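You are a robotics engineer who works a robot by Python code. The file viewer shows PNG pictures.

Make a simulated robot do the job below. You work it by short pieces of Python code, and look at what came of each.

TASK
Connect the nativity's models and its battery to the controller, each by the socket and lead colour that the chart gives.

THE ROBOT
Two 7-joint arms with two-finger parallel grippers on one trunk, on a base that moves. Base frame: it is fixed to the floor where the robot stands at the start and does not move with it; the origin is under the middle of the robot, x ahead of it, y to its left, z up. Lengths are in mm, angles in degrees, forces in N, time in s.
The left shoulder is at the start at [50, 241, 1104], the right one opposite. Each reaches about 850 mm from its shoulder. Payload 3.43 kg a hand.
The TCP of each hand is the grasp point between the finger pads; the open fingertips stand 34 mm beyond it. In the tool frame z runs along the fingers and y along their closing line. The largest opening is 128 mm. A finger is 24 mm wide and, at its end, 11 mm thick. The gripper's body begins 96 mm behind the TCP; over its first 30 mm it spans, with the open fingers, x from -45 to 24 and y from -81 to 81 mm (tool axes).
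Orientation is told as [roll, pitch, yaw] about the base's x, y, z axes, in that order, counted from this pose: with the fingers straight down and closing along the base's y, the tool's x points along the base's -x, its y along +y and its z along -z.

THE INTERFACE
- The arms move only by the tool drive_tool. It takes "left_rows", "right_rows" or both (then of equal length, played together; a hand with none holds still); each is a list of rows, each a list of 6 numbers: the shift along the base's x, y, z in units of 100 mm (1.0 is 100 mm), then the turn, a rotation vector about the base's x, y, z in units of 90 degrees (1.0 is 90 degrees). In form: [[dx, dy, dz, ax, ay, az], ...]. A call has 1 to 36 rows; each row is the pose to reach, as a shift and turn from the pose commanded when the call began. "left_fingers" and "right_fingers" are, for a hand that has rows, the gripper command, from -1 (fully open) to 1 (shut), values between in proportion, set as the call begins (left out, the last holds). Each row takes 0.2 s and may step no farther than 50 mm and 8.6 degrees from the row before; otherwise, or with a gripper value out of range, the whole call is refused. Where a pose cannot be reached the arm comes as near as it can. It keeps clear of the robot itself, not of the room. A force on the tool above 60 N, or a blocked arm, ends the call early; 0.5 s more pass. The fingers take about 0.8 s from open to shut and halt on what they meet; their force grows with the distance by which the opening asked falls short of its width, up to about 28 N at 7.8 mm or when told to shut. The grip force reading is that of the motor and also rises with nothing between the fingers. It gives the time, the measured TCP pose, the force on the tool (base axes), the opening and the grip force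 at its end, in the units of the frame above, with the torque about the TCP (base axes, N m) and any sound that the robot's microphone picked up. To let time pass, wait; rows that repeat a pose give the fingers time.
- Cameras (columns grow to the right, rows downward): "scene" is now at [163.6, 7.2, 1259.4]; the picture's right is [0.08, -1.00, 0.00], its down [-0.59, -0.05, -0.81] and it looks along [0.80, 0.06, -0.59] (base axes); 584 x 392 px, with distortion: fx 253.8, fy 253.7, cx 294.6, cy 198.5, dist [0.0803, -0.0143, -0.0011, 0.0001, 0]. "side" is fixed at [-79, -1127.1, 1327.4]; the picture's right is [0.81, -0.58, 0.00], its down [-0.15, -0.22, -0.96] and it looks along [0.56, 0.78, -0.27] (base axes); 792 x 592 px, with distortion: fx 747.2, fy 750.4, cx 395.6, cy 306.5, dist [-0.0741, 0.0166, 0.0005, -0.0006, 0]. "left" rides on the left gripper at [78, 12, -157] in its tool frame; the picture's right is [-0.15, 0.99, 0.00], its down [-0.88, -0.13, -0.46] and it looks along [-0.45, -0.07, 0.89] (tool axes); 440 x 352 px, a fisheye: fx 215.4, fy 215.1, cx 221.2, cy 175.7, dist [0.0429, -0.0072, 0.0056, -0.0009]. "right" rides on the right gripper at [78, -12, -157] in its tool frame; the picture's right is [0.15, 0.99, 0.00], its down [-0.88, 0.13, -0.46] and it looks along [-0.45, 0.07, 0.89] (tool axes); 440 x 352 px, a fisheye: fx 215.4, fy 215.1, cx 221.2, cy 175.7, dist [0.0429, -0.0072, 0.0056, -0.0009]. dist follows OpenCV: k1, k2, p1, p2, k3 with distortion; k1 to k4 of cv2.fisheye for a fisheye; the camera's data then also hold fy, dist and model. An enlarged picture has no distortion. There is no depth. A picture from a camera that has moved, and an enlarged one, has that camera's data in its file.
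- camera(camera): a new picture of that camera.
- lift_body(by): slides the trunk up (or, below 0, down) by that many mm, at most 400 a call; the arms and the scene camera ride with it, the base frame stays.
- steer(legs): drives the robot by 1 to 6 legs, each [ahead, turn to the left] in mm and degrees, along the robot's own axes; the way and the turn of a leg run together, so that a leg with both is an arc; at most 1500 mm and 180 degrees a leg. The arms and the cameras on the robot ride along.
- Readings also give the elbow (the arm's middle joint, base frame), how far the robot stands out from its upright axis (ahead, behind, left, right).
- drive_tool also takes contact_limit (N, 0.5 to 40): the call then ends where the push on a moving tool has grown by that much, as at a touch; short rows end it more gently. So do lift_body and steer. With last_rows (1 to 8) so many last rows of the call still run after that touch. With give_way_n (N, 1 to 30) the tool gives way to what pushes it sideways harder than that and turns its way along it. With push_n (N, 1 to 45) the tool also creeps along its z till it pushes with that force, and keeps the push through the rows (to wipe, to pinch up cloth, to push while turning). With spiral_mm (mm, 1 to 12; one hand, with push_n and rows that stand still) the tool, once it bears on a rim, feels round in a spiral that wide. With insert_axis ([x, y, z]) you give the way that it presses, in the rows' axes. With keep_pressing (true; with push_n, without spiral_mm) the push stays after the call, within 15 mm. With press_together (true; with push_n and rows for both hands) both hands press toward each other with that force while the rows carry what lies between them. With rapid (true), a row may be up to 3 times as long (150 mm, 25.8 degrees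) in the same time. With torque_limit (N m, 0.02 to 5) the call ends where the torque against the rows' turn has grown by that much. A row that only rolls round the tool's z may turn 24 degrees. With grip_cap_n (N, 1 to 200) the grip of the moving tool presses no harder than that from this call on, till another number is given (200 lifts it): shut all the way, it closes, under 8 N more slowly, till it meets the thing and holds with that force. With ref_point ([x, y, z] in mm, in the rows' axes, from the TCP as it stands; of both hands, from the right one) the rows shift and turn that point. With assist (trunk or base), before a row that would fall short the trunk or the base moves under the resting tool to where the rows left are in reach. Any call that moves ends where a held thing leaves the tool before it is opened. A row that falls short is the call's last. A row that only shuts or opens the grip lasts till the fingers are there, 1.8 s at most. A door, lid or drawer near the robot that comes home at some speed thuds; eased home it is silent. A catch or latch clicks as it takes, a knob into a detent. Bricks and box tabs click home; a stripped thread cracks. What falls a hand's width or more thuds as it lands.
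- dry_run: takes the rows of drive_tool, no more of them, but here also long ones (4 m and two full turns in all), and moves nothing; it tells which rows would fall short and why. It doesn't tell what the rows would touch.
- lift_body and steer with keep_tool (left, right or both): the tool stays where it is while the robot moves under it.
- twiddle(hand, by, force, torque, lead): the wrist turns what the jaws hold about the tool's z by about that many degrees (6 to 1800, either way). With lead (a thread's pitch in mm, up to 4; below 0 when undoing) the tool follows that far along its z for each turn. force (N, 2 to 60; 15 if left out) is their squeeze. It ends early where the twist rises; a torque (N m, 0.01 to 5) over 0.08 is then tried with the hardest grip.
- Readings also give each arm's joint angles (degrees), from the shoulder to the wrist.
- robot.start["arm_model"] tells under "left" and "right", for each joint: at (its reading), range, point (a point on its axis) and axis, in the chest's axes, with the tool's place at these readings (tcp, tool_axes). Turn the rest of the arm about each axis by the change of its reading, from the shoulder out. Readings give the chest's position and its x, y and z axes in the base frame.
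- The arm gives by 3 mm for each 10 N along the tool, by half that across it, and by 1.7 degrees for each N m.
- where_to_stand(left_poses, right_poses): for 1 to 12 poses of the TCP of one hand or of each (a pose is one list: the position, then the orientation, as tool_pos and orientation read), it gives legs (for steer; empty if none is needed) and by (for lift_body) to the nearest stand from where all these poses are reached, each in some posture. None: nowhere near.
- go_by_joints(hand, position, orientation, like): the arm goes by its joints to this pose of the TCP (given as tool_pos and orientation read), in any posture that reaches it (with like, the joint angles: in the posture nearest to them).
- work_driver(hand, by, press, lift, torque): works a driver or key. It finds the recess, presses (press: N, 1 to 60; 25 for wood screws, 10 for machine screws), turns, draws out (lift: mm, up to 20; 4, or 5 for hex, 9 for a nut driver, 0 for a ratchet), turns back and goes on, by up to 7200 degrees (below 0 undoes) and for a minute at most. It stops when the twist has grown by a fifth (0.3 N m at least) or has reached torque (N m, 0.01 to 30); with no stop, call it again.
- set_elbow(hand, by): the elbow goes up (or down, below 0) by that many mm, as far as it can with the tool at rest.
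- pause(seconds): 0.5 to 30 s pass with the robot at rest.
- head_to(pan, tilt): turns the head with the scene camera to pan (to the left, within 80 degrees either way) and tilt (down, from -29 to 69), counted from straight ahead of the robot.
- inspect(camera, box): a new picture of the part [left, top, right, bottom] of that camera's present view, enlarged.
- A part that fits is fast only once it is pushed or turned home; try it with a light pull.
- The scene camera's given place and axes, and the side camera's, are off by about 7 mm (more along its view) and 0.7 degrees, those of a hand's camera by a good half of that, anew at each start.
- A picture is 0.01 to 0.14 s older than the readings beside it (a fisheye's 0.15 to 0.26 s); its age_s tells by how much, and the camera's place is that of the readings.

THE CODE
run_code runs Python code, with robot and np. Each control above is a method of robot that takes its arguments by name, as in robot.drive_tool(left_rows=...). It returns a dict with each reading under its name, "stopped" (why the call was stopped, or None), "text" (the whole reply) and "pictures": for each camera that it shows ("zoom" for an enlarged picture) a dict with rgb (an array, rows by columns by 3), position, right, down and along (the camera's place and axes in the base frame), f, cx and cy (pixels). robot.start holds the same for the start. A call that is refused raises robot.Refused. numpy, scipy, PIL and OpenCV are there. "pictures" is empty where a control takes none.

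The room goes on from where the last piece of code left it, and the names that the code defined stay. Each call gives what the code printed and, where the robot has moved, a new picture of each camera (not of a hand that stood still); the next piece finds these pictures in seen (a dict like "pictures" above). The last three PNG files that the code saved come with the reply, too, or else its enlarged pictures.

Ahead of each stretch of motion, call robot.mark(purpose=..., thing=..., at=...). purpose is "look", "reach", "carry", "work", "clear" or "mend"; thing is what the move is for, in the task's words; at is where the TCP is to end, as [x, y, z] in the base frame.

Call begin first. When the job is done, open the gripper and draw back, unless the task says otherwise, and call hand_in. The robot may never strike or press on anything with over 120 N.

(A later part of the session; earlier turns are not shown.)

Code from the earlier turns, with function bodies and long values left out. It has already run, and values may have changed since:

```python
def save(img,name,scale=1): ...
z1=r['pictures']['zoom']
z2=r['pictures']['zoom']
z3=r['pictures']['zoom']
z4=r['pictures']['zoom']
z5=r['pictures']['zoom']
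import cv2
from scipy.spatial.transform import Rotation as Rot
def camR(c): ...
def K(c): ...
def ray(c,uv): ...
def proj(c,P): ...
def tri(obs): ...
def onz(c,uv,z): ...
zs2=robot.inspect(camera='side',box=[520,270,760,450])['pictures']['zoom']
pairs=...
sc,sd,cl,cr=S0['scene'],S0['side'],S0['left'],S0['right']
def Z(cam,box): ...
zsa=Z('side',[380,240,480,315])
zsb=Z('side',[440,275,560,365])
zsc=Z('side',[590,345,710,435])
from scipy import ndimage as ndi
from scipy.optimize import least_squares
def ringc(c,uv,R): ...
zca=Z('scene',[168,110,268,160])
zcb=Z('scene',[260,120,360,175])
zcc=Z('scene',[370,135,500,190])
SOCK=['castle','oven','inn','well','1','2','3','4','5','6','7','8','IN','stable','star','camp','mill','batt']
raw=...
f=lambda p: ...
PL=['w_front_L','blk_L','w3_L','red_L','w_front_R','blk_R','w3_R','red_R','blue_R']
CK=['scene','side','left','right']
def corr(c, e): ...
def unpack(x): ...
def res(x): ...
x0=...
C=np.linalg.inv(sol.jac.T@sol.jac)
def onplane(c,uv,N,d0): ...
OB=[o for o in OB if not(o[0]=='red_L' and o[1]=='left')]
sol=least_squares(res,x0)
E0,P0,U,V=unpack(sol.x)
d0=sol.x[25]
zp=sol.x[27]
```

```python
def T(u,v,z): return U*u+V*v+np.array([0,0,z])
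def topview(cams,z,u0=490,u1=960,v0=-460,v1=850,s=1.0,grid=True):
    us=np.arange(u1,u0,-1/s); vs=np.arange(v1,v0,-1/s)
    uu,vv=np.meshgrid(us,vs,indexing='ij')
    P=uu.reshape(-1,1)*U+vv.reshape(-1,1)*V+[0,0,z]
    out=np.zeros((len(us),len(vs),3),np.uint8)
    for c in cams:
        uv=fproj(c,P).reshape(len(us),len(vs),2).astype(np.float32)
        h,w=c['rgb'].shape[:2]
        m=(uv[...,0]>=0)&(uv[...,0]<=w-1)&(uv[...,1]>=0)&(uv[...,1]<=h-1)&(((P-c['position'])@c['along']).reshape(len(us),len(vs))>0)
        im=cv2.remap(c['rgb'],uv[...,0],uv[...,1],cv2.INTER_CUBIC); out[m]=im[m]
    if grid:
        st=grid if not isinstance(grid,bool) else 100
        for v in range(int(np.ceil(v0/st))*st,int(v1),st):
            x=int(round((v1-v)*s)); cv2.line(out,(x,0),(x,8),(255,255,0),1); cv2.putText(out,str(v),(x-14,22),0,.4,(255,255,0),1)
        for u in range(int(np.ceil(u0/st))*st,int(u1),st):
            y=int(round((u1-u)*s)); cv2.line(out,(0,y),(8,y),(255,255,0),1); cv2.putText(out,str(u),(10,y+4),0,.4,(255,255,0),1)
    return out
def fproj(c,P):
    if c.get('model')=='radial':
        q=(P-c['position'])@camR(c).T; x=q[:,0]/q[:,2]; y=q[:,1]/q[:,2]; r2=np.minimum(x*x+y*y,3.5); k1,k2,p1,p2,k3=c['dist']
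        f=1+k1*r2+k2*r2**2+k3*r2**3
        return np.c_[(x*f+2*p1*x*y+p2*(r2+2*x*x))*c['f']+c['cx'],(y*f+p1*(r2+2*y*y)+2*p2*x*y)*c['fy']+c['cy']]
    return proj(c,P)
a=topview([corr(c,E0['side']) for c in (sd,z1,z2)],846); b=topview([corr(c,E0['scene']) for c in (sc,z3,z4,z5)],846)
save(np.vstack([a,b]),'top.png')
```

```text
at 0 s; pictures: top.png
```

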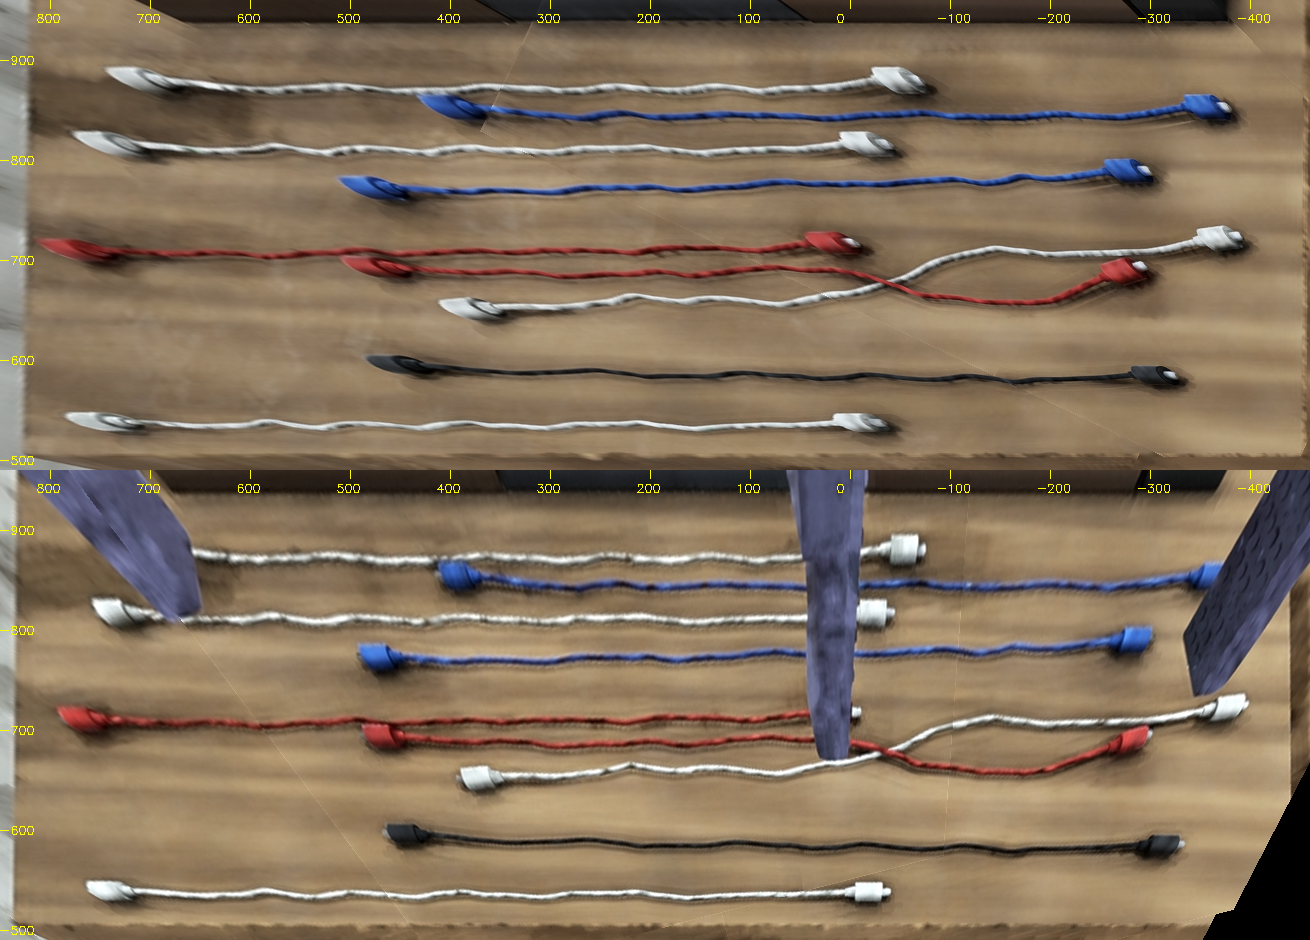

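```python
R0=np.diag([-1.,1,-1])
def Rof(o): return Rot.from_euler('xyz',o,degrees=True).as_matrix()@R0
def oof(R): return Rot.from_matrix(R@R0).as_euler('xyz',degrees=True)
ANG=sol.x[24]
def UVZ(p): return np.array([p@U,p@V,p[2]])
# model fronts (on the grass, z=929)
for nm,c,k,uv in [('stable wall L',zsb,'side',(646,241)),('stable wall R',zsb,'side',(787,299)),('inn wall L',zsa,'side',(397,213)),('inn wall R',zsa,'side',(493,254)),('castle',zsa,'side',(195,138))]:
    print(nm,UVZ(onz(corr(c,E0[k]),uv,929)))
print('well roof',UVZ(tri([(corr(zsa,E0['side']),(514,49)),(corr(zca,E0['scene']),(441,36))])[0]))
print('mill blade',UVZ(tri([(corr(zs2,E0['side']),(362,163)),(corr(zcc,E0['scene']),(355,42))])[0]))
for u in (950,960,970): print('stable roof',UVZ(onplane(corr(zsb,E0['side']),(630,63),U,u)))
# gripper body in tool frame from the left camera
st=robot.start
def totool(c,pos,ori):
    R=Rof(ori); d=dict(c); d['position']=R.T@(np.array(c['position'])-pos)
    for k in('right','down','along'): d[k]=R.T@np.array(c[k])
    return d
clt=totool(cl,st['left_tool_pos'],st['left_orientation']); crt=totool(cr,st['right_tool_pos'],st['right_orientation'])
print(clt['position'],crt['position'])
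for uv in [(185,612),(950,535),(560,605),(135,690),(1017,612)]: print(uv,onplane(clt,f(uv),np.array([1.,0,0]),24))
for uv in [(388,390),(400,445),(727,343),(728,400)]: print(uv,onplane(clt,f(uv),np.array([0,0,1.]),34))
r=robot.dry_run(left_rows=[[1,1,-1,0,0,0],[3,1,-3,0,-.3,0]]); print(r)
```

```text
stable wall L [982.2  51.1 929. ]
stable wall R [982.2 -18.5 929. ]
inn wall L [982.5 515.  929. ]
inn wall R [981.4 448.4 929. ]
castle [976.5 652.2 929. ]
well roof [ 969.4  415.6 1000.4]
mill blade [ 975.2 -218.2  984.3]
stable roof [950.   19.5 994.9]
stable roof [960.   33.2 990.9]
stable roof [970.   46.9 986.9]
[  76.7    9.9 -156.4] [  77.3   -9.9 -156.2]
(185, 612) [  24.   -63.7 -100.2]
(950, 535) [  24.    63.6 -102. ]
(560, 605) [  24.     2.9 -102.5]
(135, 690) [  24.   -63.3 -118.5]
(1017, 612) [  24.    63.7 -119.7]
(388, 390) [ 11.5 -65.3  34. ]
(400, 445) [-12.7 -67.1  34. ]
(727, 343) [11.5 66.2 34. ]
(728, 400) [-12.2  66.1  34. ]
{'stopped': None, 'text': 'left hand would fall short: row 2 (row 2: joint 1, 2 at its end (1 is at the shoulder); short by 8.0 mm and 1.0 degrees; another posture of the arm reaches the last pose; with assist the robot looks for a place from which the rows are in reach)', 'left hand would fall short': 'row 2 (row 2: joint 1, 2 at its end (1 is at the shoulder); short by 8.0 mm and 1.0 degrees; another posture of the arm reaches the last pose; with assist the robot looks for a place from which the rows are in reach)', 'pictures': {}}
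at 0 s; pictures: scene, side
```

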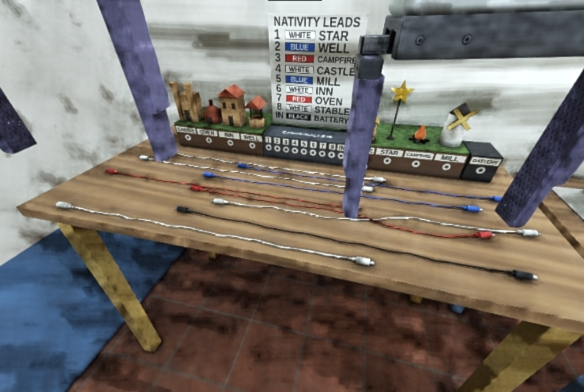

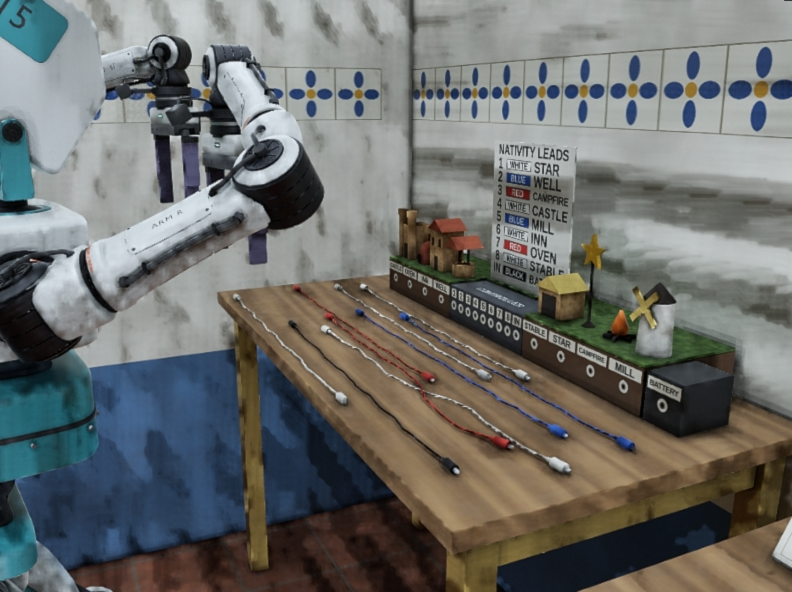

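```python
AM=robot.start['arm_model']
def rodr(a,t):
    a=np.array(a,float); a/=np.linalg.norm(a); Kx=np.array([[0,-a[2],a[1]],[a[2],0,-a[0]],[-a[1],a[0],0]])
    return np.eye(3)+np.sin(t)*Kx+(1-np.cos(t))*Kx@Kx
def fk(h,q,full=False):
    m=AM[h]; R=np.eye(3); t=np.zeros(3); pts=[];ax=[]
    for i in range(7):
        p=np.array(m['point'][i]); pts.append(R@p+t); ax.append(R@np.array(m['axis'][i]))
        Ri=rodr(m['axis'][i],np.radians(q[i]-m['at'][i])); t=R@(p-Ri@p)+t; R=R@Ri
    P=R@np.array(m['tcp'])+t; Rt=R@np.array(m['tool_axes']).T
    return (P,Rt,np.array(pts),np.array(ax)) if full else (P,Rt)
def ik(h,P,R,q0,it=80,pull=0.0):
    q=np.array(q0,float); rg=np.array(AM[h]['range']); lo,hi=rg[:,0]+2,rg[:,1]-2
    for k in range(it):
        p,Rt,pts,ax=fk(h,q,True)
        e=np.r_[P-p,Rot.from_matrix(R@Rt.T).as_rotvec()*250]
        J=np.vstack([np.cross(ax,p-pts).T,ax.T*250])
        Ji=J.T@np.linalg.inv(J@J.T+400*np.eye(6))
        dq=Ji@e
        if pull and k<it-20:
            x=(q-(lo+hi)/2)/((hi-lo)/2); dq+=(np.eye(7)-Ji@J)@(-pull*x**5)
        dq*=min(1,.25/max(np.abs(dq).max(),1e-9)); q=np.clip(q+np.degrees(dq),lo,hi)
        if not pull and np.linalg.norm(e)<.1: break
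    return q,np.linalg.norm(e)
TH=25.
ZT=841.3
def grasp_geom(th):
    s,c=np.sin(np.radians(th)),np.cos(np.radians(th))
    hcorner=-12*s-34*c; ffront=12*c+34*s
    return hcorner,ffront
hc,ff=grasp_geom(TH); print(hc,ff)
HAX=hc-1.5+8      # plug axis height relative to TCP
FC=ff+3.5-13.3    # plug centre ahead of the TCP
def tcp_for(pc,yaw):   # plug centre, heading of the pin (base deg)
    d=np.array([np.cos(np.radians(yaw)),np.sin(np.radians(yaw)),0])
    return pc-d*FC-[0,0,HAX],Rof([0,-TH,yaw])
SV={n:P0[n]@V for n in SOCK}
LEADS={'WA':((877,705),(876,-52)),'BA':((850,390),(851,-358)),'WB':((814,738),(814,-22)),'BB':((771,468),(785,-283)),'RA':((706,762),(715,15)),'RB':((691,466),(686,-279)),'WC':((648,369),(718,-374)),'K':((594,443),(581,-309)),'WD':((536,734),(535,-18))}
def chest(P,R,ub,vb,hd=0,zc=1104):
    Rz=Rot.from_euler('z',ANG+hd,degrees=True).as_matrix()
    return Rz.T@(P-T(ub,vb,zc)),Rz.T@R
def targets(h):
    o={}
    for n,e in LEADS.items():
        u,v=e[0 if h=='left' else 1]; o[n]=tcp_for(T(u,v,ZT+8),ANG+(90 if h=='left' else -90))
    for n in (['castle','oven','inn','well','1','3','5','8','IN'] if h=='left' else ['2','4','6','7','stable','star','camp','mill','batt']):
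        o[n]=tcp_for(T(946-13.3,SV[n],880),ANG)
    return o
for h,q0 in (('left',[80,30,30,60,-60,60,0]),('right',[80,30,-30,60,120,-70,80])):
    for n,(P,R) in targets(h).items():
        p,r=chest(P,R,280,175); q,e=ik(h,p,r,q0,pull=.3)
        w=p-r[:,2]*236; print(h,n,q.round(),round(e,1),'wristdist',round(np.linalg.norm(w-AM[h]['point'][1])),'elbow',fk(h,q,True)[2][3].round())
```

```text
-35.88588390013449 25.244714343623578
left WA [  92.   -6.   98.   48.   64.   70. -127.] 0.0 wristdist 574 elbow [360. 230.   8.]
left BA [119. -21. 145.  71.  19.  61. -86.] 161.1 wristdist 539 elbow [314. 141. 130.]
left WB [ 103.   -7.  115.   69.   52.   55. -138.] 0.0 wristdist 526 elbow [353. 219.  62.]
left BB [131. -21. 145.  99.  24.  44. -99.] 155.1 wristdist 446 elbow [283. 141. 179.]
left RA [ 70. -11.  68.  95. -76. -84.  13.] 0.0 wristdist 441 elbow [ 341.  198. -100.]
left RB [  33.  -21.    8.  114.  106.  113. -136.] 115.2 wristdist 367 elbow [ 224.  133. -233.]
left WC [  24.  -21.  -13.  116.   95.  113. -129.] 198.4 wristdist 357 elbow [ 184.  126. -255.]
left K [  19.  -21.   -9.  133.   92.  113. -144.] 167.4 wristdist 279 elbow [ 161.  127. -267.]
left WD [ 69. -17.  76. 131. -71. -85. -19.] 0.0 wristdist 289 elbow [ 333.  169. -105.]
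left castle [  57.   33.   -6.   64. -148.   97.  170.] 4.5 wristdist 538 elbow [ 279.  410. -124.]
left oven [  54.   19.    2.   75. -162.  105.  170.] 19.5 wristdist 508 elbow [ 298.  342. -158.]
left inn [  52.   10.   -2.   82. -162.  108.  170.] 68.7 wristdist 491 elbow [ 302.  297. -172.]
left well [  51.    2.   -7.   85. -162.  108.  170.] 117.7 wristdist 489 elbow [ 304.  251. -178.]
left 1 [  51.   -4.  -11.   84. -162.  108.  170.] 152.1 wristdist 496 elbow [ 303.  218. -178.]
left 3 [  52.  -10.  -15.   82. -162.  106.  170.] 185.4 wristdist 511 elbow [ 301.  185. -174.]
left 5 [  53.  -15.  -19.   78. -162.  103.  170.] 215.0 wristdist 534 elbow [ 298.  153. -164.]
left 8 [  59.  -21.  -25.   62. -162.   95.  170.] 223.2 wristdist 579 elbow [ 306.  122. -130.]
left IN [  66.  -21.  -28.   48. -162.   90.  170.] 205.7 wristdist 597 elbow [319. 121. -98.]
right WA [  95.   13. -103.   54.   82.  -99.  130.] 0.0 wristdist 561 elbow [ 356. -290.   21.]
right BA [ 90.  48. -92.  59.  66. -93. 101.] 0.0 wristdist 550 elbow [ 273. -457.   -2.]
right WB [ 101.   16. -110.   75.   90.  -98.  145.] 0.0 wristdist 510 elbow [ 349. -310.   50.]
right BB [  96.   55. -100.   88.   72.  -98.  122.] 0.0 wristdist 466 elbow [ 242. -485.   15.]
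right RA [ 110.   16. -117.   98.  101.  -92.  165.] 0.0 wristdist 432 elbow [ 338. -308.   96.]
right RB [  95.   70.  -98.  113.   72. -103.  131.] 0.0 wristdist 369 elbow [ 172. -527.    7.]
right WC [ 87.  74. -89.  97.  66. -98. 112.] 0.0 wristdist 433 elbow [ 154. -534.   -5.]
right K [  44.   92.  -47.  133.   70. -103.  130.] 0.0 wristdist 282 elbow [  63. -551.    6.]
right WD [ 153.   -8. -141.  137.  135.  -44.  170.] 0.1 wristdist 262 elbow [ 203. -185.  265.]
right 2 [ 91. -21. -83.  24.  65. -77.  50.] 48.6 wristdist 607 elbow [ 332. -111.    5.]
right 4 [ 90.  -7. -86.  49.  67. -79.  58.] 0.0 wristdist 571 elbow [ 355. -182.    4.]
right 6 [ 91.   5. -88.  63.  68. -79.  59.] 0.0 wristdist 541 elbow [ 361. -250.    6.]
right 7 [ 91.  11. -88.  68.  69. -79.  59.] 0.0 wristdist 528 elbow [ 358. -280.    5.]
right stable [ 89.  30. -85.  80.  69. -78.  51.] 0.0 wristdist 494 elbow [ 328. -379.   -2.]
right star [ 87.  41. -81.  82.  70. -77.  42.] 0.0 wristdist 488 elbow [ 298. -428.  -11.]
right camp [ 84.  49. -77.  79.  72. -76.  30.] 0.0 wristdist 497 elbow [ 268. -462.  -19.]
right mill [ 81.  54. -72.  71.  75. -75.  16.] 0.0 wristdist 519 elbow [ 246. -481.  -24.]
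right batt [ 80.  55. -67.  57.  77. -74.  -0.] 0.0 wristdist 556 elbow [ 241. -485.  -25.]
at 0 s; pictures: none, as the robot has not moved
```

```python
for h,q0 in (('left',[90,30,90,70,-70,-90,-50]),('left',[90,30,90,70,110,90,100])):
    for n,(P,R) in targets(h).items():
        p,r=chest(P,R,280,175); q,e=ik(h,p,r,q0,pull=.3)
        w=p-r[:,2]*236; print(h,n,q.round(),round(e,1),'wristdist',round(np.linalg.norm(w-AM[h]['point'][1])),'elbow',fk(h,q,True)[2][3].round())
def rows_to(P0_,R0_,poses):
    return [list((P-P0_)/100)+list(Rot.from_matrix(R@R0_.T).as_rotvec(degrees=True)/90) for P,R in poses]
tg=targets('right')
for ub in (250,280):
  for n in tg:
    p,r=chest(*tg[n],ub,175); p=p+[0,0,1104]
    rr=robot.dry_run(right_rows=rows_to(np.array(st['right_tool_pos']),Rof(st['right_orientation']),[(p+[0,0,80],r),(p,r)]))
    print(ub,n,rr['text'][:200])
```

```text
left WA [ 78.  -3.  64.  48. -83. -84.  50.] 0.0 wristdist 574 elbow [356. 241. -54.]
left BA [  57.  -21.   10.   64.  -54. -113.   78.] 42.1 wristdist 539 elbow [ 304.  134. -143.]
left WB [ 74.  -7.  65.  69. -81. -84.  34.] 0.0 wristdist 526 elbow [350. 219. -77.]
left BB [  44.  -21.   14.   94.  -66. -113.   55.] 64.9 wristdist 446 elbow [ 266.  135. -196.]
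left RA [ 69. -11.  68.  95. -76. -84.  13.] 0.0 wristdist 441 elbow [ 340.  198. -101.]
left RB [  33.  -21.    8.  114.  -74. -113.   44.] 115.3 wristdist 367 elbow [ 225.  133. -233.]
left WC [  24.  -21.  -13.  116.  -85. -113.   51.] 198.5 wristdist 357 elbow [ 184.  126. -255.]
left K [  19.  -21.   -9.  133.  -88. -113.   36.] 167.5 wristdist 279 elbow [ 161.  127. -267.]
left WD [ 76. -19.  82. 131. -74. -78. -21.] 0.0 wristdist 289 elbow [342. 162. -68.]
left castle [ 89.  -7.  85.  64. -66. -81. -59.] 0.0 wristdist 538 elbow [360. 226.  -1.]
left oven [ 78. -18.  66.  75. -54. -90. -50.] 0.0 wristdist 508 elbow [346. 164. -56.]
left inn [  54.   -5.   16.   81.  -12. -108.  -16.] 0.0 wristdist 491 elbow [ 313.  222. -165.]
left well [  53.    5.  -11.   81.   10. -108.   10.] 0.0 wristdist 489 elbow [ 309.  263. -170.]
left 1 [  59.   10.  -31.   79.   25. -104.   28.] 0.0 wristdist 496 elbow [ 322.  284. -143.]
left 3 [ 67.   9. -46.  74.  34. -99.  40.] 0.0 wristdist 511 elbow [ 339.  274. -110.]
left 5 [ 74.   3. -57.  66.  41. -94.  48.] 0.0 wristdist 534 elbow [351. 240. -77.]
left 8 [ 82. -13. -67.  45.  47. -86.  52.] 0.0 wristdist 579 elbow [347. 156. -32.]
left IN [ 85. -21. -67.  32.  47. -83.  50.] 0.0 wristdist 597 elbow [333. 114. -18.]
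left WA [ 81.  -6.  72.  50.  89.  80. 170.] 256.1 wristdist 574 elbow [358. 230. -42.]
left BA [ 64. -21.  41.  73. 100. 107. 170.] 320.2 wristdist 539 elbow [ 321.  142. -115.]
left WB [ 80. -10.  77.  69.  90.  76. 170.] 188.1 wristdist 526 elbow [355. 207. -46.]
left BB [ 52. -21.  30.  95. 102. 112. 170.] 246.0 wristdist 446 elbow [ 291.  140. -168.]
left RA [ 85. -15.  87.  95.  90.  68. 170.] 89.8 wristdist 441 elbow [354. 180. -24.]
left RB [ 40. -21.  17. 110.  96. 113. 170.] 236.7 wristdist 367 elbow [ 253.  136. -210.]
left WC [148. -21. 145. 142.  80.  31. 170.] 208.8 wristdist 357 elbow [218. 141. 241.]
left K [147. -21. 145. 142.  80.  27. 170.] 140.9 wristdist 279 elbow [224. 141. 237.]
left WD [120. -12. 116. 131.  91.  34. 151.] 0.0 wristdist 289 elbow [320. 197. 148.]
left castle [100.  -6. 103.  64.  98.  70. 118.] 0.0 wristdist 538 elbow [357. 229.  48.]
left oven [105. -18. 111.  75.  93.  64. 121.] 0.0 wristdist 508 elbow [341. 161.  72.]
left inn [120. -21. 136.  81.  75.  47. 129.] 10.6 wristdist 491 elbow [312. 143. 134.]
left well [126. -21. 145.  83.  65.  40. 142.] 83.3 wristdist 489 elbow [297. 141. 159.]
left 1 [129. -21. 145.  86.  64.  38. 149.] 170.8 wristdist 496 elbow [290. 141. 170.]
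left 3 [132. -21. 145.  90.  64.  36. 156.] 266.4 wristdist 511 elbow [279. 141. 184.]
left 5 [137. -21. 145.  97.  66.  33. 162.] 370.2 wristdist 534 elbow [263. 141. 202.]
left 8 [155. -21. 145. 131. 104.  20. 154.] 647.0 wristdist 579 elbow [190. 141. 258.]
left IN [156. -21. 145. 142. 142.  22. 141.] 765.7 wristdist 597 elbow [183. 141. 262.]
250 WA every row is in reach
250 BA every row is in reach
250 WB every row is in reach
250 BB every row is in reach
250 RA every row is in reach
250 RB every row is in reach
250 WC every row is in reach
250 K every row is in reach
250 WD every row is in reach
250 2 right hand would fall short: row 1, 2 (row 1: the arm would meet the robot's body; short by 68.0 mm and 4.0 degrees; no clear posture reaches the last pose from here; it does with the base 100.0 mm ah
250 4 every row is in reach
250 6 every row is in reach
250 7 every row is in reach
250 stable every row is in reach
250 star every row is in reach
250 camp every row is in reach
250 mill every row is in reach
250 batt every row is in reach
280 WA every row is in reach
280 BA every row is in reach
280 WB every row is in reach
280 BB every row is in reach
280 RA every row is in reach
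280 RB every row is in reach
280 WC every row is in reach
280 K right hand would fall short: row 1 (row 1: joint 3, 6 at its end (1 is at the shoulder); short by 10.0 mm and 2.0 degrees; another posture of the arm reaches the last pose; with assist the robot looks
280 WD every row is in reach
280 2 right hand would fall short: row 1, 2 (row 1: the arm would meet the robot's body; short by 40.0 mm and 3.0 degrees; no clear posture reaches the last pose from here; it does with the base 100.0 mm ah
280 4 every row is in reach
280 6 every row is in reach
280 7 every row is in reach
280 stable every row is in reach
280 star every row is in reach
280 camp every row is in reach
280 mill every row is in reach
280 batt every row is in reach
at 0 s; pictures: scene, side
```

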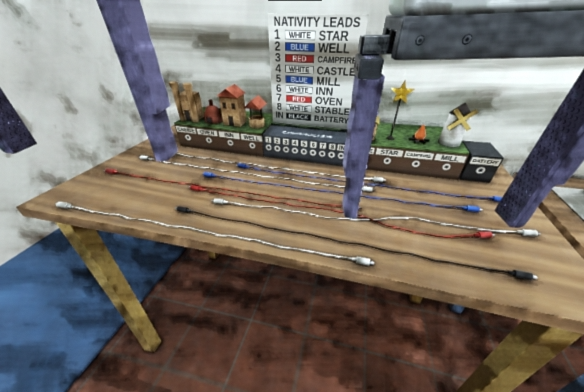

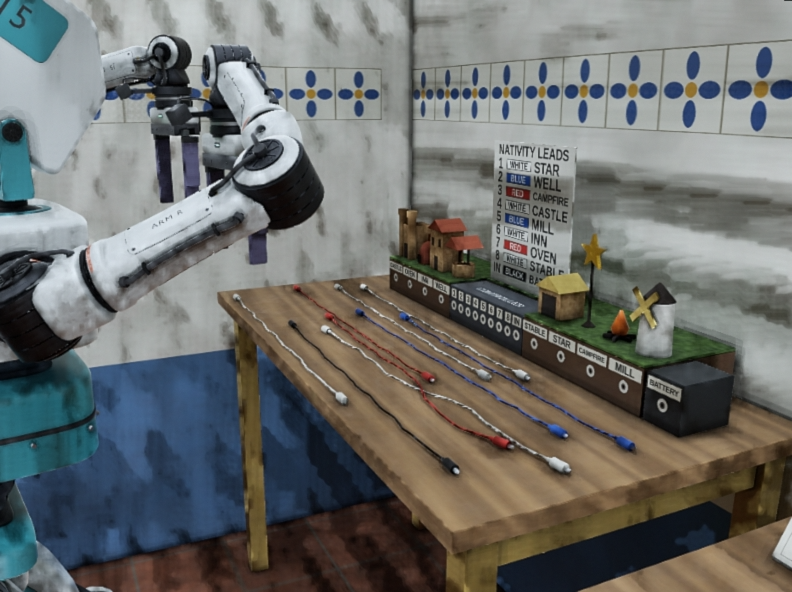

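```python
M=np.diag([1.,-1,1])
def mir(p,r): return M@p, M@r@M
def tcp_for(pc,yaw,th=TH):
    hc,ff=grasp_geom(th); d=np.array([np.cos(np.radians(yaw)),np.sin(np.radians(yaw)),0])
    return pc-d*(ff+3.5-13.3)-[0,0,hc-1.5+8],Rof([0,-th,yaw])
PLAN=[('WA','castle','4'),('BA','5','mill'),('WB','inn','6'),('RA','oven','7'),('RB','3','camp'),('WC','1','star'),('BB','well','2'),('WD','8','stable'),('K','IN','batt')]
def test(ub,vb,zc,hd=0,only=None,th=TH):
  for ld,a,b in PLAN:
    if only and ld not in only: continue
    for h,i,s in (('left',0,a),('right',1,b)):
        g=tcp_for(T(*LEADS[ld][i],ZT+8),ANG+(90 if i==0 else -90),th); k=tcp_for(T(946-13.3,SV[s],880),ANG,th)
        seq=[tcp_for(T(800,vb+(241 if i==0 else -241),950),ANG,th),(g[0]+[0,0,60],g[1]),g,(g[0]+[0,0,80],g[1]),(k[0]-U*40,k[1]),k]
        seq=[chest(P,R,ub,vb,hd,zc) for P,R in seq]
        if i==0: seq=[mir(*x) for x in seq]
        seq=[(p+[0,0,1104],r) for p,r in seq]
        t=robot.dry_run(right_rows=rows_to(np.array(st['right_tool_pos']),Rof(st['right_orientation']),seq))['text']
        if 'every row' not in t: print((ub,vb,zc,th),ld,h,s,t[28:220])
test(285,160,1104); print(); test(285,160,1160); print(); test(270,160,1104,th=30); print(); test(285,160,1104,only=['BB'],th=40); test(285,160,1104,only=['BB'],hd=12)
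```

```text
(285, 160, 1104, 25.0) BB right 2  row 5, 6 (row 5: the arm would meet the robot's body; short by 9.0 mm and 1.0 degrees; no clear posture reaches the last pose from here; it does with the base 100.0 mm ahead and 0.0 to the le

(285, 160, 1160, 25.0) BB right 2  row 5, 6 (row 5: the arm would meet the robot's body; short by 9.0 mm and 1.0 degrees; no clear posture reaches the last pose from here; it does with the base 100.0 mm ahead and 0.0 to the le
(285, 160, 1160, 25.0) WD right stable  row 3 (row 3: the arm would meet the robot's body; short by 25.0 mm and 0.0 degrees; another posture of the arm reaches the last pose; with assist the robot looks for a place from which the r
(285, 160, 1160, 25.0) K left IN  row 3 (row 3: joint 3, 7 at its end (1 is at the shoulder); short by 41.0 mm and 0.0 degrees; another posture of the arm reaches the last pose; with assist the robot looks for a place from wh

(270, 160, 1104, 30) BB right 2  row 5, 6 (row 5: the arm would meet the robot's body; short by 5.0 mm and 1.0 degrees; no clear posture reaches the last pose from here; it does with the base 100.0 mm ahead and 0.0 to the le
at 0 s; pictures: scene, side
```

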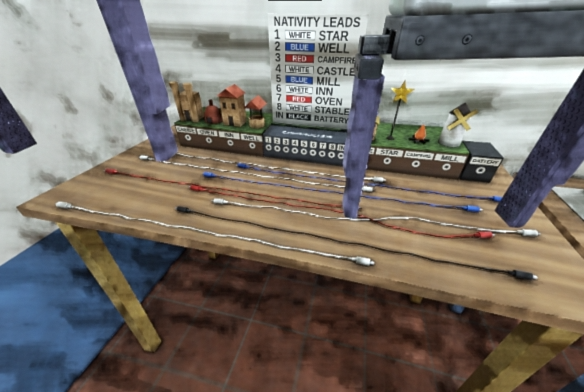

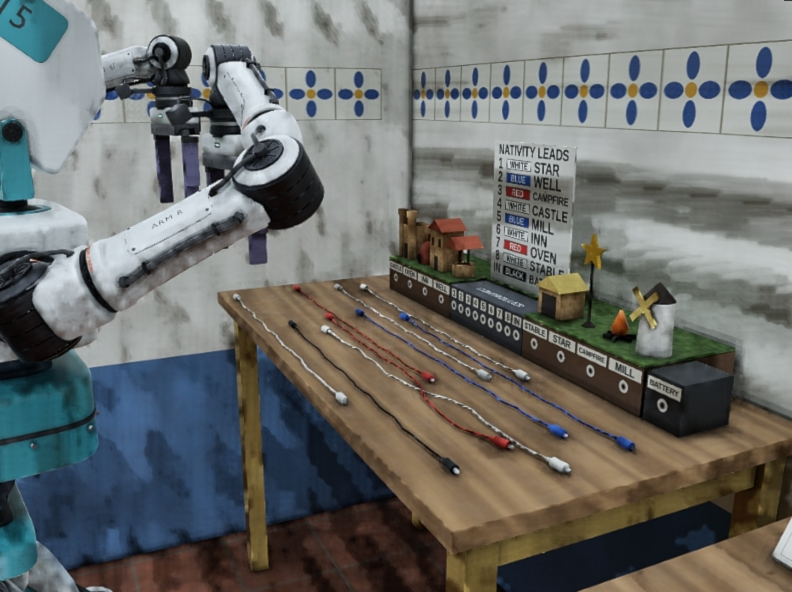

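```python
def arc(x,y,h,L,t):
    t=np.radians(t); h0=np.radians(h)
    if abs(t)<1e-6: return x+L*np.cos(h0),y+L*np.sin(h0),h
    r=L/t; return x+r*(np.sin(h0+t)-np.sin(h0)),y-r*(np.cos(h0+t)-np.cos(h0)),h+np.degrees(t)
x,y,hd=st['robot x, y, heading']; goal=T(286,175,0)
def fr(p):
    a=arc(x,y,hd,p[0],p[2]); b=arc(*a,p[1],ANG-a[2]); return [b[0]-goal[0],b[1]-goal[1],p[0]/abs(p[2])-p[1]/abs(ANG-a[2])]
p=least_squares(fr,[150,190,45]).x; legs=[[float(p[0]),float(p[2])],[float(p[1]),float(ANG-hd-p[2])]]; print(legs,goal)
g=tcp_for(T(*LEADS['WA'][0],ZT+8),ANG+90)
robot.mark(purpose='reach',thing='the white lead nearest the controller',at=[float(a) for a in g[0]])
r=robot.steer(legs=legs); print(r['text'])
```

```text
[[157.22909633478818, 47.227219775934046], [191.03275693063702, -57.38089327156646]] [312.2 122.4   0. ]
time: 5.4
left_tool_pos: [721.3, 284.7, 1183.0]
left_orientation: [0.0, 0.0, -8.3]
left_ft_force: [0.3, -0.5, 0.5]
left_moment: [-0.02, -0.03, 0.0]
left_opening: 128.2
left_gripper_force: 0.1
left_joint angles: [-24.1, 144.2, 56.6, 90.4, -40.6, 102.4, -135.7]
left_elbow: [534.5, 509.3, 1340.3]
right_tool_pos: [651.0, -27.2, 1144.1]
right_orientation: [0.1, 0.0, -8.4]
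right_ft_force: [-0.4, 0.6, -0.1]
right_moment: [-0.03, -0.01, 0.0]
right_opening: 128.0
right_gripper_force: 0.0
right_joint angles: [117.9, 26.7, -71.8, 96.4, 121.1, -115.2, 81.0]
right_elbow: [554.5, -272.5, 1243.4]
trunk travel left (down, up): [-275.0, 126.0]
robot x, y, heading: [310.0, 125.4, -8.0]
stands out: [432.0, 280.0, 483.0, 430.0]
chest position: [310.5, 125.6, 1104.6]
chest axes: [[0.9894, -0.1452, -0.0001], [0.1452, 0.9894, 0.0002], [0.0001, -0.0002, 1.0]]
head pan, tilt: [4.4, 36.4]
at 5 s; pictures: scene, right, left, side
```

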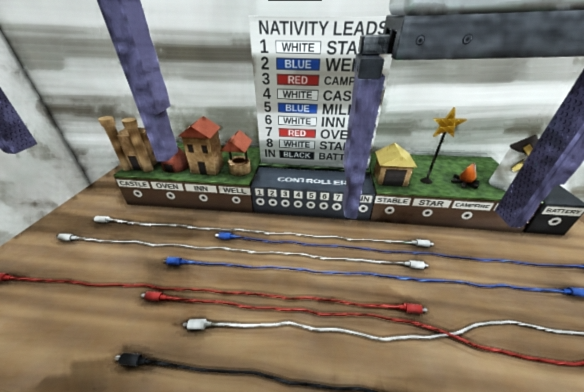

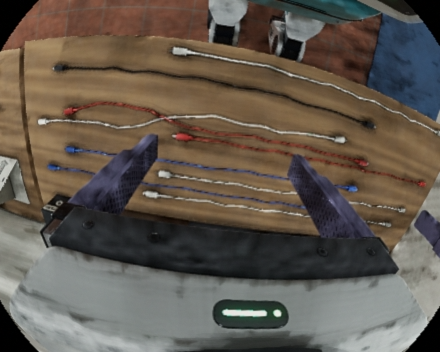

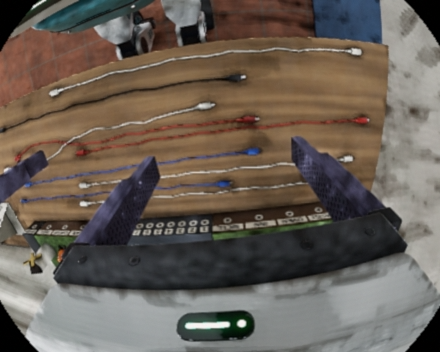

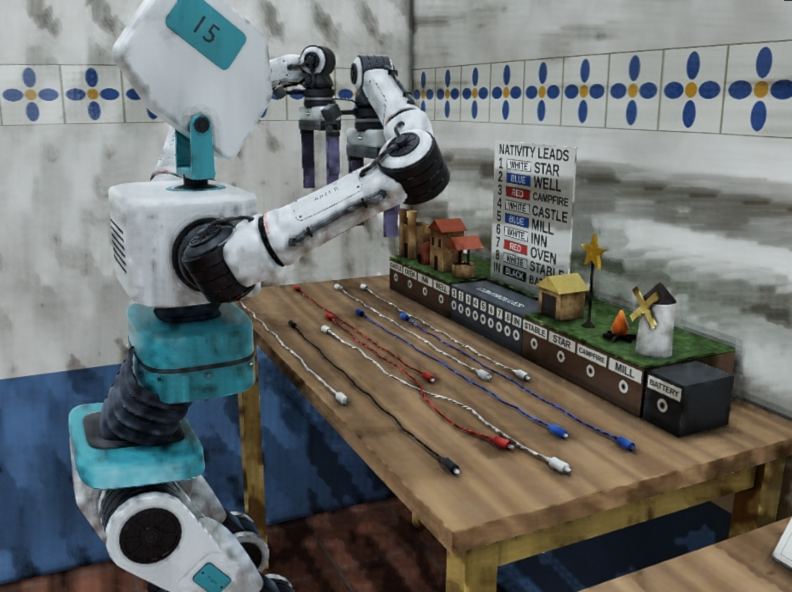

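```python
S1=dict(seen); ST=r
def zoom_at(cam,P,half,cur=None,E=None):
    c=(cur or seen)[cam]; uv=proj(corr(c,(E or E0)[cam]),P); h,w=c['rgb'].shape[:2]
    hx=half; hy=half*h/w
    box=[int(max(0,uv[0]-hx)),int(max(0,uv[1]-hy)),int(min(w,uv[0]+hx+1)),int(min(h,uv[1]+hy+1))]
    return Z(cam,box)
a=zoom_at('left',T(946,420,880),50); b=zoom_at('right',T(845,-40,849),40); c=zoom_at('scene',T(845,-40,849),50)
print({k:v for k,v in a.items() if k!='rgb'})
```

```text
{'position': array([ 646.4,  307.2, 1337.1]), 'right': array([0.3, 1. , 0. ]), 'down': array([ 0.9, -0.3,  0.5]), 'along': array([ 0.4, -0.1, -0.9]), 'f': 875.9, 'cx': 142.2, 'cy': 32.2, 'age_s': 0.164}
at 5 s; pictures: 121_zoom.png, 122_zoom.png, 123_zoom.png
```

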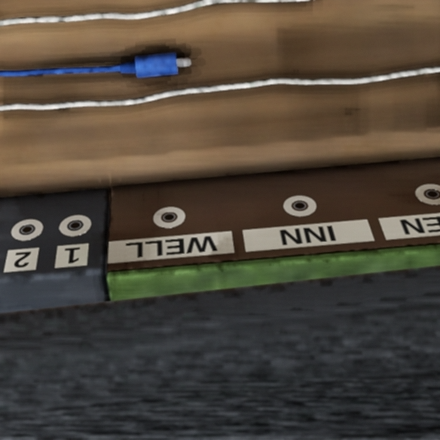

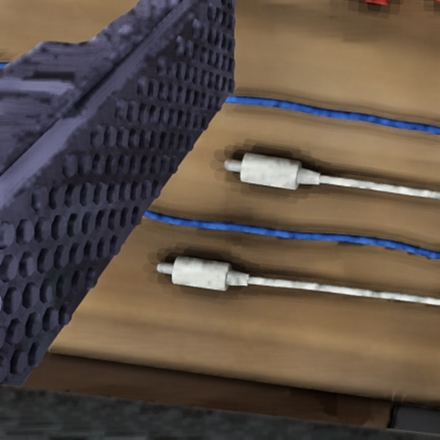

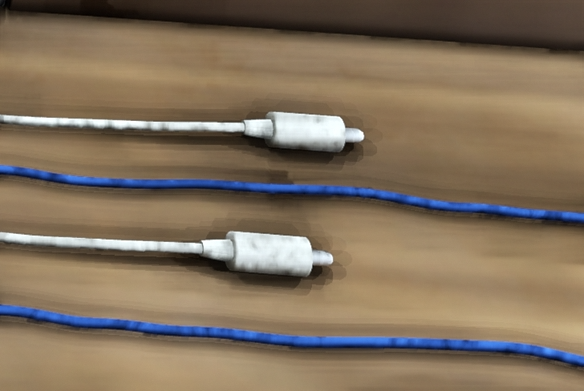

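```python
from scipy.spatial import ConvexHull
PLL,PLD,PINL,PIND=26.5,16.,9.,5.5
def cyl_pts(pc,d,a0,a1,r0,r1=None,n=24):
    r1=r0 if r1 is None else r1
    e1=np.cross(d,[0,0,1.]); 
    if np.linalg.norm(e1)<.2: e1=np.cross(d,[0,1.,0])
    e1/=np.linalg.norm(e1); e2=np.cross(d,e1); t=np.linspace(0,2*np.pi,n,endpoint=False)
    ring=np.outer(np.cos(t),e1)+np.outer(np.sin(t),e2)
    return np.vstack([pc+d*a0+ring*r0,pc+d*a1+ring*r1])
def sdf_poly(uv,G):
    h=ConvexHull(uv); return (G@h.equations[:,:2].T+h.equations[:,2]).max(1)
def softmask(img,col):
    f=cv2.GaussianBlur(img.astype(np.float32),(0,0),.7); r,g,b=f[...,0],f[...,1],f[...,2]; s=r+g+b+1
    if col=='W': return np.clip(((b/(r+1))-.66)/.2,0,1)*np.clip((s/3-70)/30,0,1)*np.clip((1.35-b/(r+1))/.15,0,1)
    if col=='B': return np.clip(((b-r)/s+.05)/.2,0,1)
    if col=='R': return np.clip(((r-g)/s-.16)/.16,0,1)
    if col=='K': return np.clip(((b/(r+1))-.68)/.22,0,1)*np.clip((130-s/3)/30,0,1)
def dvec(yaw,pitch=0): return np.array([np.cos(np.radians(yaw))*np.cos(np.radians(pitch)),np.sin(np.radians(yaw))*np.cos(np.radians(pitch)),np.sin(np.radians(pitch))])
def plug_parts(pc,d,col,L=None,D=None):
    L=L or PLL; D=D or PLD
    p=[cyl_pts(pc,d,-L/2,L/2,D/2),cyl_pts(pc,d,-L/2-10,-L/2,3.,4.),cyl_pts(pc,d,-L/2-22,-L/2,2.)]
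    if col=='W': p.append(cyl_pts(pc,d,L/2,L/2+PINL,PIND/2))
    return p
def fit_plug(c,pc,yaw,col,size=False,search=10):
    m=softmask(c['rgb'],col); H,W=m.shape
    ppm=c['f']/((pc-c['position'])@c['along'])
    # coarse search by correlation
    yy,xx=np.mgrid[:H,:W]; G=np.c_[xx.ravel(),yy.ravel()].astype(float)
    sb=sdf_poly(proj(c,cyl_pts(pc,dvec(yaw),-PLL/2,PLL/2,PLD/2)),G).reshape(H,W)
    ker=(sb<0)*1.-((sb>0)&(sb<2*ppm))*.5
    ys,xs=np.nonzero(ker); 
    if len(ys)<20: return None
    y0,y1,x0,x1=ys.min(),ys.max()+1,xs.min(),xs.max()+1; S=int(search*ppm)
    mp=np.pad(m,S); cc=cv2.matchTemplate(mp[y0:y1+2*S,x0:x1+2*S].astype(np.float32),ker[y0:y1,x0:x1].astype(np.float32),cv2.TM_CCORR)
    iy,ix=np.unravel_index(cc.argmax(),cc.shape); pc=onz(c,proj(c,pc)+[ix-S,iy-S],pc[2])
    x=np.array([pc[0],pc[1],yaw,PLL,PLD])
    for w in (1.0,.4):
        sb=sdf_poly(proj(c,cyl_pts(np.r_[x[:2],pc[2]],dvec(x[2]),-PLL/2,PLL/2,PLD/2)),G)
        sel=(sb<(7 if w==1 else 4)*ppm)&(sb>-3.5*ppm); Gs=G[sel]; ms=m.ravel()[sel]
        if len(ms)>5000: k=len(ms)//5000+1; Gs=Gs[::k]; ms=ms[::k]
        def rs(p):
            s=np.min([sdf_poly(proj(c,q),Gs) for q in plug_parts(np.r_[p[:2],pc[2]],dvec(p[2]),col,p[3],p[4])],0)
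            return np.r_[1/(1+np.exp(np.clip(s/(w*ppm*.6),-30,30)))-ms,(p[3]-PLL)*(.05 if size else 30),(p[4]-PLD)*(.05 if size else 30)]
        o=least_squares(rs,x,diff_step=None,x_scale=[1,1,3,1,1],loss='soft_l1',f_scale=.3,max_nfev=25); x=o.x
    P=np.r_[x[:2],pc[2]]
    return dict(P=P,yaw=x[2],L=x[3],D=x[4],err=float(np.sqrt(np.mean(o.fun**2))),uv=proj(c,P),ppm=ppm)
def draw_plug(img,c,pc,d,col=(255,255,0)):
    for q in (cyl_pts(pc,d,-PLL/2,PLL/2,PLD/2),cyl_pts(pc,d,PLL/2,PLL/2+PINL,PIND/2)):
        uv=proj(c,q); h=uv[ConvexHull(uv).vertices]; cv2.polylines(img,[np.round(h*16).astype(np.int32)],True,col,1,cv2.LINE_AA,4)
def crop(img,uv,half,out=150):
    Mx=np.array([[out/(2*half),0,out/2-uv[0]*out/(2*half)],[0,out/(2*half),out/2-uv[1]*out/(2*half)]]); return cv2.warpAffine(img,Mx,(out,out),flags=cv2.INTER_AREA)
def montage(ims,n):
    ims=list(ims)
    while len(ims)%n: ims.append(np.zeros_like(ims[0]))
    return np.vstack([np.hstack(ims[i:i+n]) for i in range(0,len(ims),n)])
PLUG={}
for n,e in LEADS.items():
    for i,s in enumerate('LR'): PLUG[n+s]=dict(P=T(*e[i],ZT+8),yaw=ANG+(90 if i==0 else -90),col=n[0])
PLUG['RBR']['yaw']+=22; PLUG['WCR']['yaw']+=10
import time; t0=time.time()
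FITS=[]; tiles=[]
for cam,half in (('left',22),('right',22),('scene',34),('side',55)):
    for n,p in PLUG.items():
        c=corr(S1[cam],E0[cam]); uv=proj(c,p['P']); h,w=c['rgb'].shape[:2]
        if not(12<uv[0]<w-12 and 12<uv[1]<h-12): continue
        if np.degrees(np.arccos(ray(c,uv)@c['along']))>52: continue
        z=zoom_at(cam,p['P'],half,S1); zc_=corr(z,E0[cam])
        try: ft=fit_plug(zc_,p['P'],p['yaw'],p['col'],size=True)
        except Exception as ex: ft=None
        if ft is None: continue
        im=z['rgb'].copy(); draw_plug(im,zc_,ft['P'],dvec(ft['yaw'])); t=crop(im,ft['uv'],30*ft['ppm']); cv2.putText(t,f"{len(FITS)} {cam[:2]} {n}",(2,12),0,.45,(0,255,0),1); tiles.append(t)
        print(len(FITS),cam,n,UVZ(ft['P']),round(ft['yaw']-ANG,1),round(ft['L'],1),round(ft['D'],1),round(ft['err'],2)); FITS.append((n,cam,z,ft))
save(montage(tiles,9),'m.png'); print(time.time()-t0)
```

```text
0 left WAL [887.3 720.5 849.3] 79.4 -12.6 8.1 0.17
1 left WAR [879.7 -52.2 849.3] -90.1 23.7 13.8 0.15
2 left BAL [853.4 393.  849.3] 89.8 26.9 14.4 0.11
3 left BAR [ 851.4 -358.2  849.3] -90.6 25.0 14.1 0.14
4 left WBL [817.8 732.5 849.3] 89.4 24.7 13.8 0.14
5 left WBR [815.6 -21.3 849.3] -90.0 23.4 14.0 0.15
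6 left BBL [772.5 471.3 849.3] 91.1 26.5 14.6 0.11
7 left BBR [ 787.4 -280.9  849.3] -91.2 23.1 15.1 0.33
8 left RAL [710.8 764.8 849.3] 89.8 24.9 15.5 0.16
9 left RAR [716.2  14.7 849.3] -89.1 27.0 14.4 0.12
10 left RBL [693.2 467.6 849.3] 88.5 26.8 15.2 0.16
11 left WCL [651.4 371.1 849.3] 95.3 25.5 14.1 0.12
12 left KL [595.9 444.8 849.3] 88.6 25.2 12.0 0.12
13 left WDL [539.2 737.8 849.3] 89.9 24.9 14.2 0.12
14 left WDR [536.5 -17.4 849.3] -90.0 22.5 14.3 0.14
15 right WAL [880.3 694.6 849.3] 89.6 23.2 13.5 0.17
16 right WAR [879.8 -56.2 849.3] -89.9 24.9 13.6 0.12
17 right BAL [838.1 389.3 849.3] 90.0 29.0 23.3 0.36
18 right BAR [ 852.1 -363.8  849.3] -90.2 25.1 14.3 0.11
19 right WBL [816.5 725.8 849.3] 90.0 21.5 14.0 0.16
20 right WBR [815.7 -24.7 849.3] -89.7 25.3 13.7 0.11
21 right BBL [771.8 466.  849.3] 91.1 25.3 14.3 0.1
22 right BBR [ 788.2 -285.   849.3] -88.5 25.0 14.5 0.12
23 right RAL [710.  756.  849.3] 90.1 23.9 14.7 0.14
24 right RAR [716.1   9.8 849.3] -88.5 26.7 14.8 0.14
25 right RBL [692.7 461.3 849.3] 87.7 25.9 14.7 0.14
26 right RBR [ 687.3 -280.   849.3] -73.0 26.0 14.2 0.13
27 right WCL [651.  367.  849.3] 95.1 24.4 13.9 0.15
28 right WCR [ 720.5 -377.7  849.3] -82.3 21.9 14.5 0.15
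29 right KL [595.8 441.  849.3] 89.1 23.5 12.5 0.11
30 right KR [ 583.2 -313.6  849.3] -91.2 22.2 13.2 0.13
31 right WDR [536.7 -19.4 849.3] -90.1 25.3 13.8 0.14
32 scene WAL [880.  698.8 849.3] 89.1 24.6 12.9 0.17
33 scene WAR [879.  -53.4 849.3] -90.0 24.2 13.1 0.12
34 scene BAL [851.9 390.8 849.3] 89.2 26.2 14.1 0.11
35 scene WBL [816.2 729.7 849.3] 89.8 24.4 13.4 0.17
36 scene WBR [815.3 -22.4 849.3] -90.6 24.3 13.5 0.12
37 scene BBL [771.3 469.  849.3] 91.0 25.8 14.2 0.1
38 scene RAR [716.   12.9 849.3] -88.4 27.7 13.7 0.15
39 scene RBL [691.6 463.9 849.3] 88.4 27.0 15.3 0.21
40 scene WCL [651.  369.4 849.3] 95.1 25.5 13.7 0.13
41 scene KL [595.8 443.3 849.3] 88.2 25.1 12.6 0.13
42 side WAL [876.9 695.  849.3] 87.6 28.8 12.1 0.22
43 side WAR [876.8 -53.3 849.3] -86.0 20.8 12.3 0.17
44 side BAL [848.4 385.2 849.3] 87.1 27.4 14.1 0.15
45 side BAR [ 848.3 -362.5  849.3] -89.3 25.3 13.5 0.14
46 side WBL [813.7 727.1 849.3] 88.2 29.7 11.7 0.22
47 side WBR [813.1 -22.9 849.3] -87.5 22.9 12.6 0.17
48 side BBL [767.9 463.2 849.3] 89.3 27.6 13.7 0.1
49 side BBR [ 785.  -284.3  849.3] -88.0 25.0 13.6 0.13
50 side RAL [705.6 754.1 849.3] 89.5 28.8 12.9 0.17
51 side RAR [712.4   6.7 849.3] -90.2 23.7 14.2 0.22
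52 side RBL [687.2 455.3 849.3] 90.9 21.0 15.6 0.4
53 side RBR [ 683.6 -281.9  849.3] -75.7 23.0 15.3 0.22
54 side WCL [649.6 369.7 849.3] 93.6 27.5 12.1 0.2
55 side WCR [ 719.1 -372.9  849.3] -81.2 23.5 12.7 0.18
56 side KL [593.7 441.8 849.3] 86.8 30.1 11.3 0.16
57 side KR [ 583.1 -308.2  849.3] -88.5 22.0 12.1 0.2
58 side WDL [533.7 670.3 849.3] 87.1 42.1 5.6 0.24
59 side WDR [535.8 -16.3 849.3] -88.1 21.4 13.4 0.17
166.06308436393738
at 5 s; pictures: m.png
```

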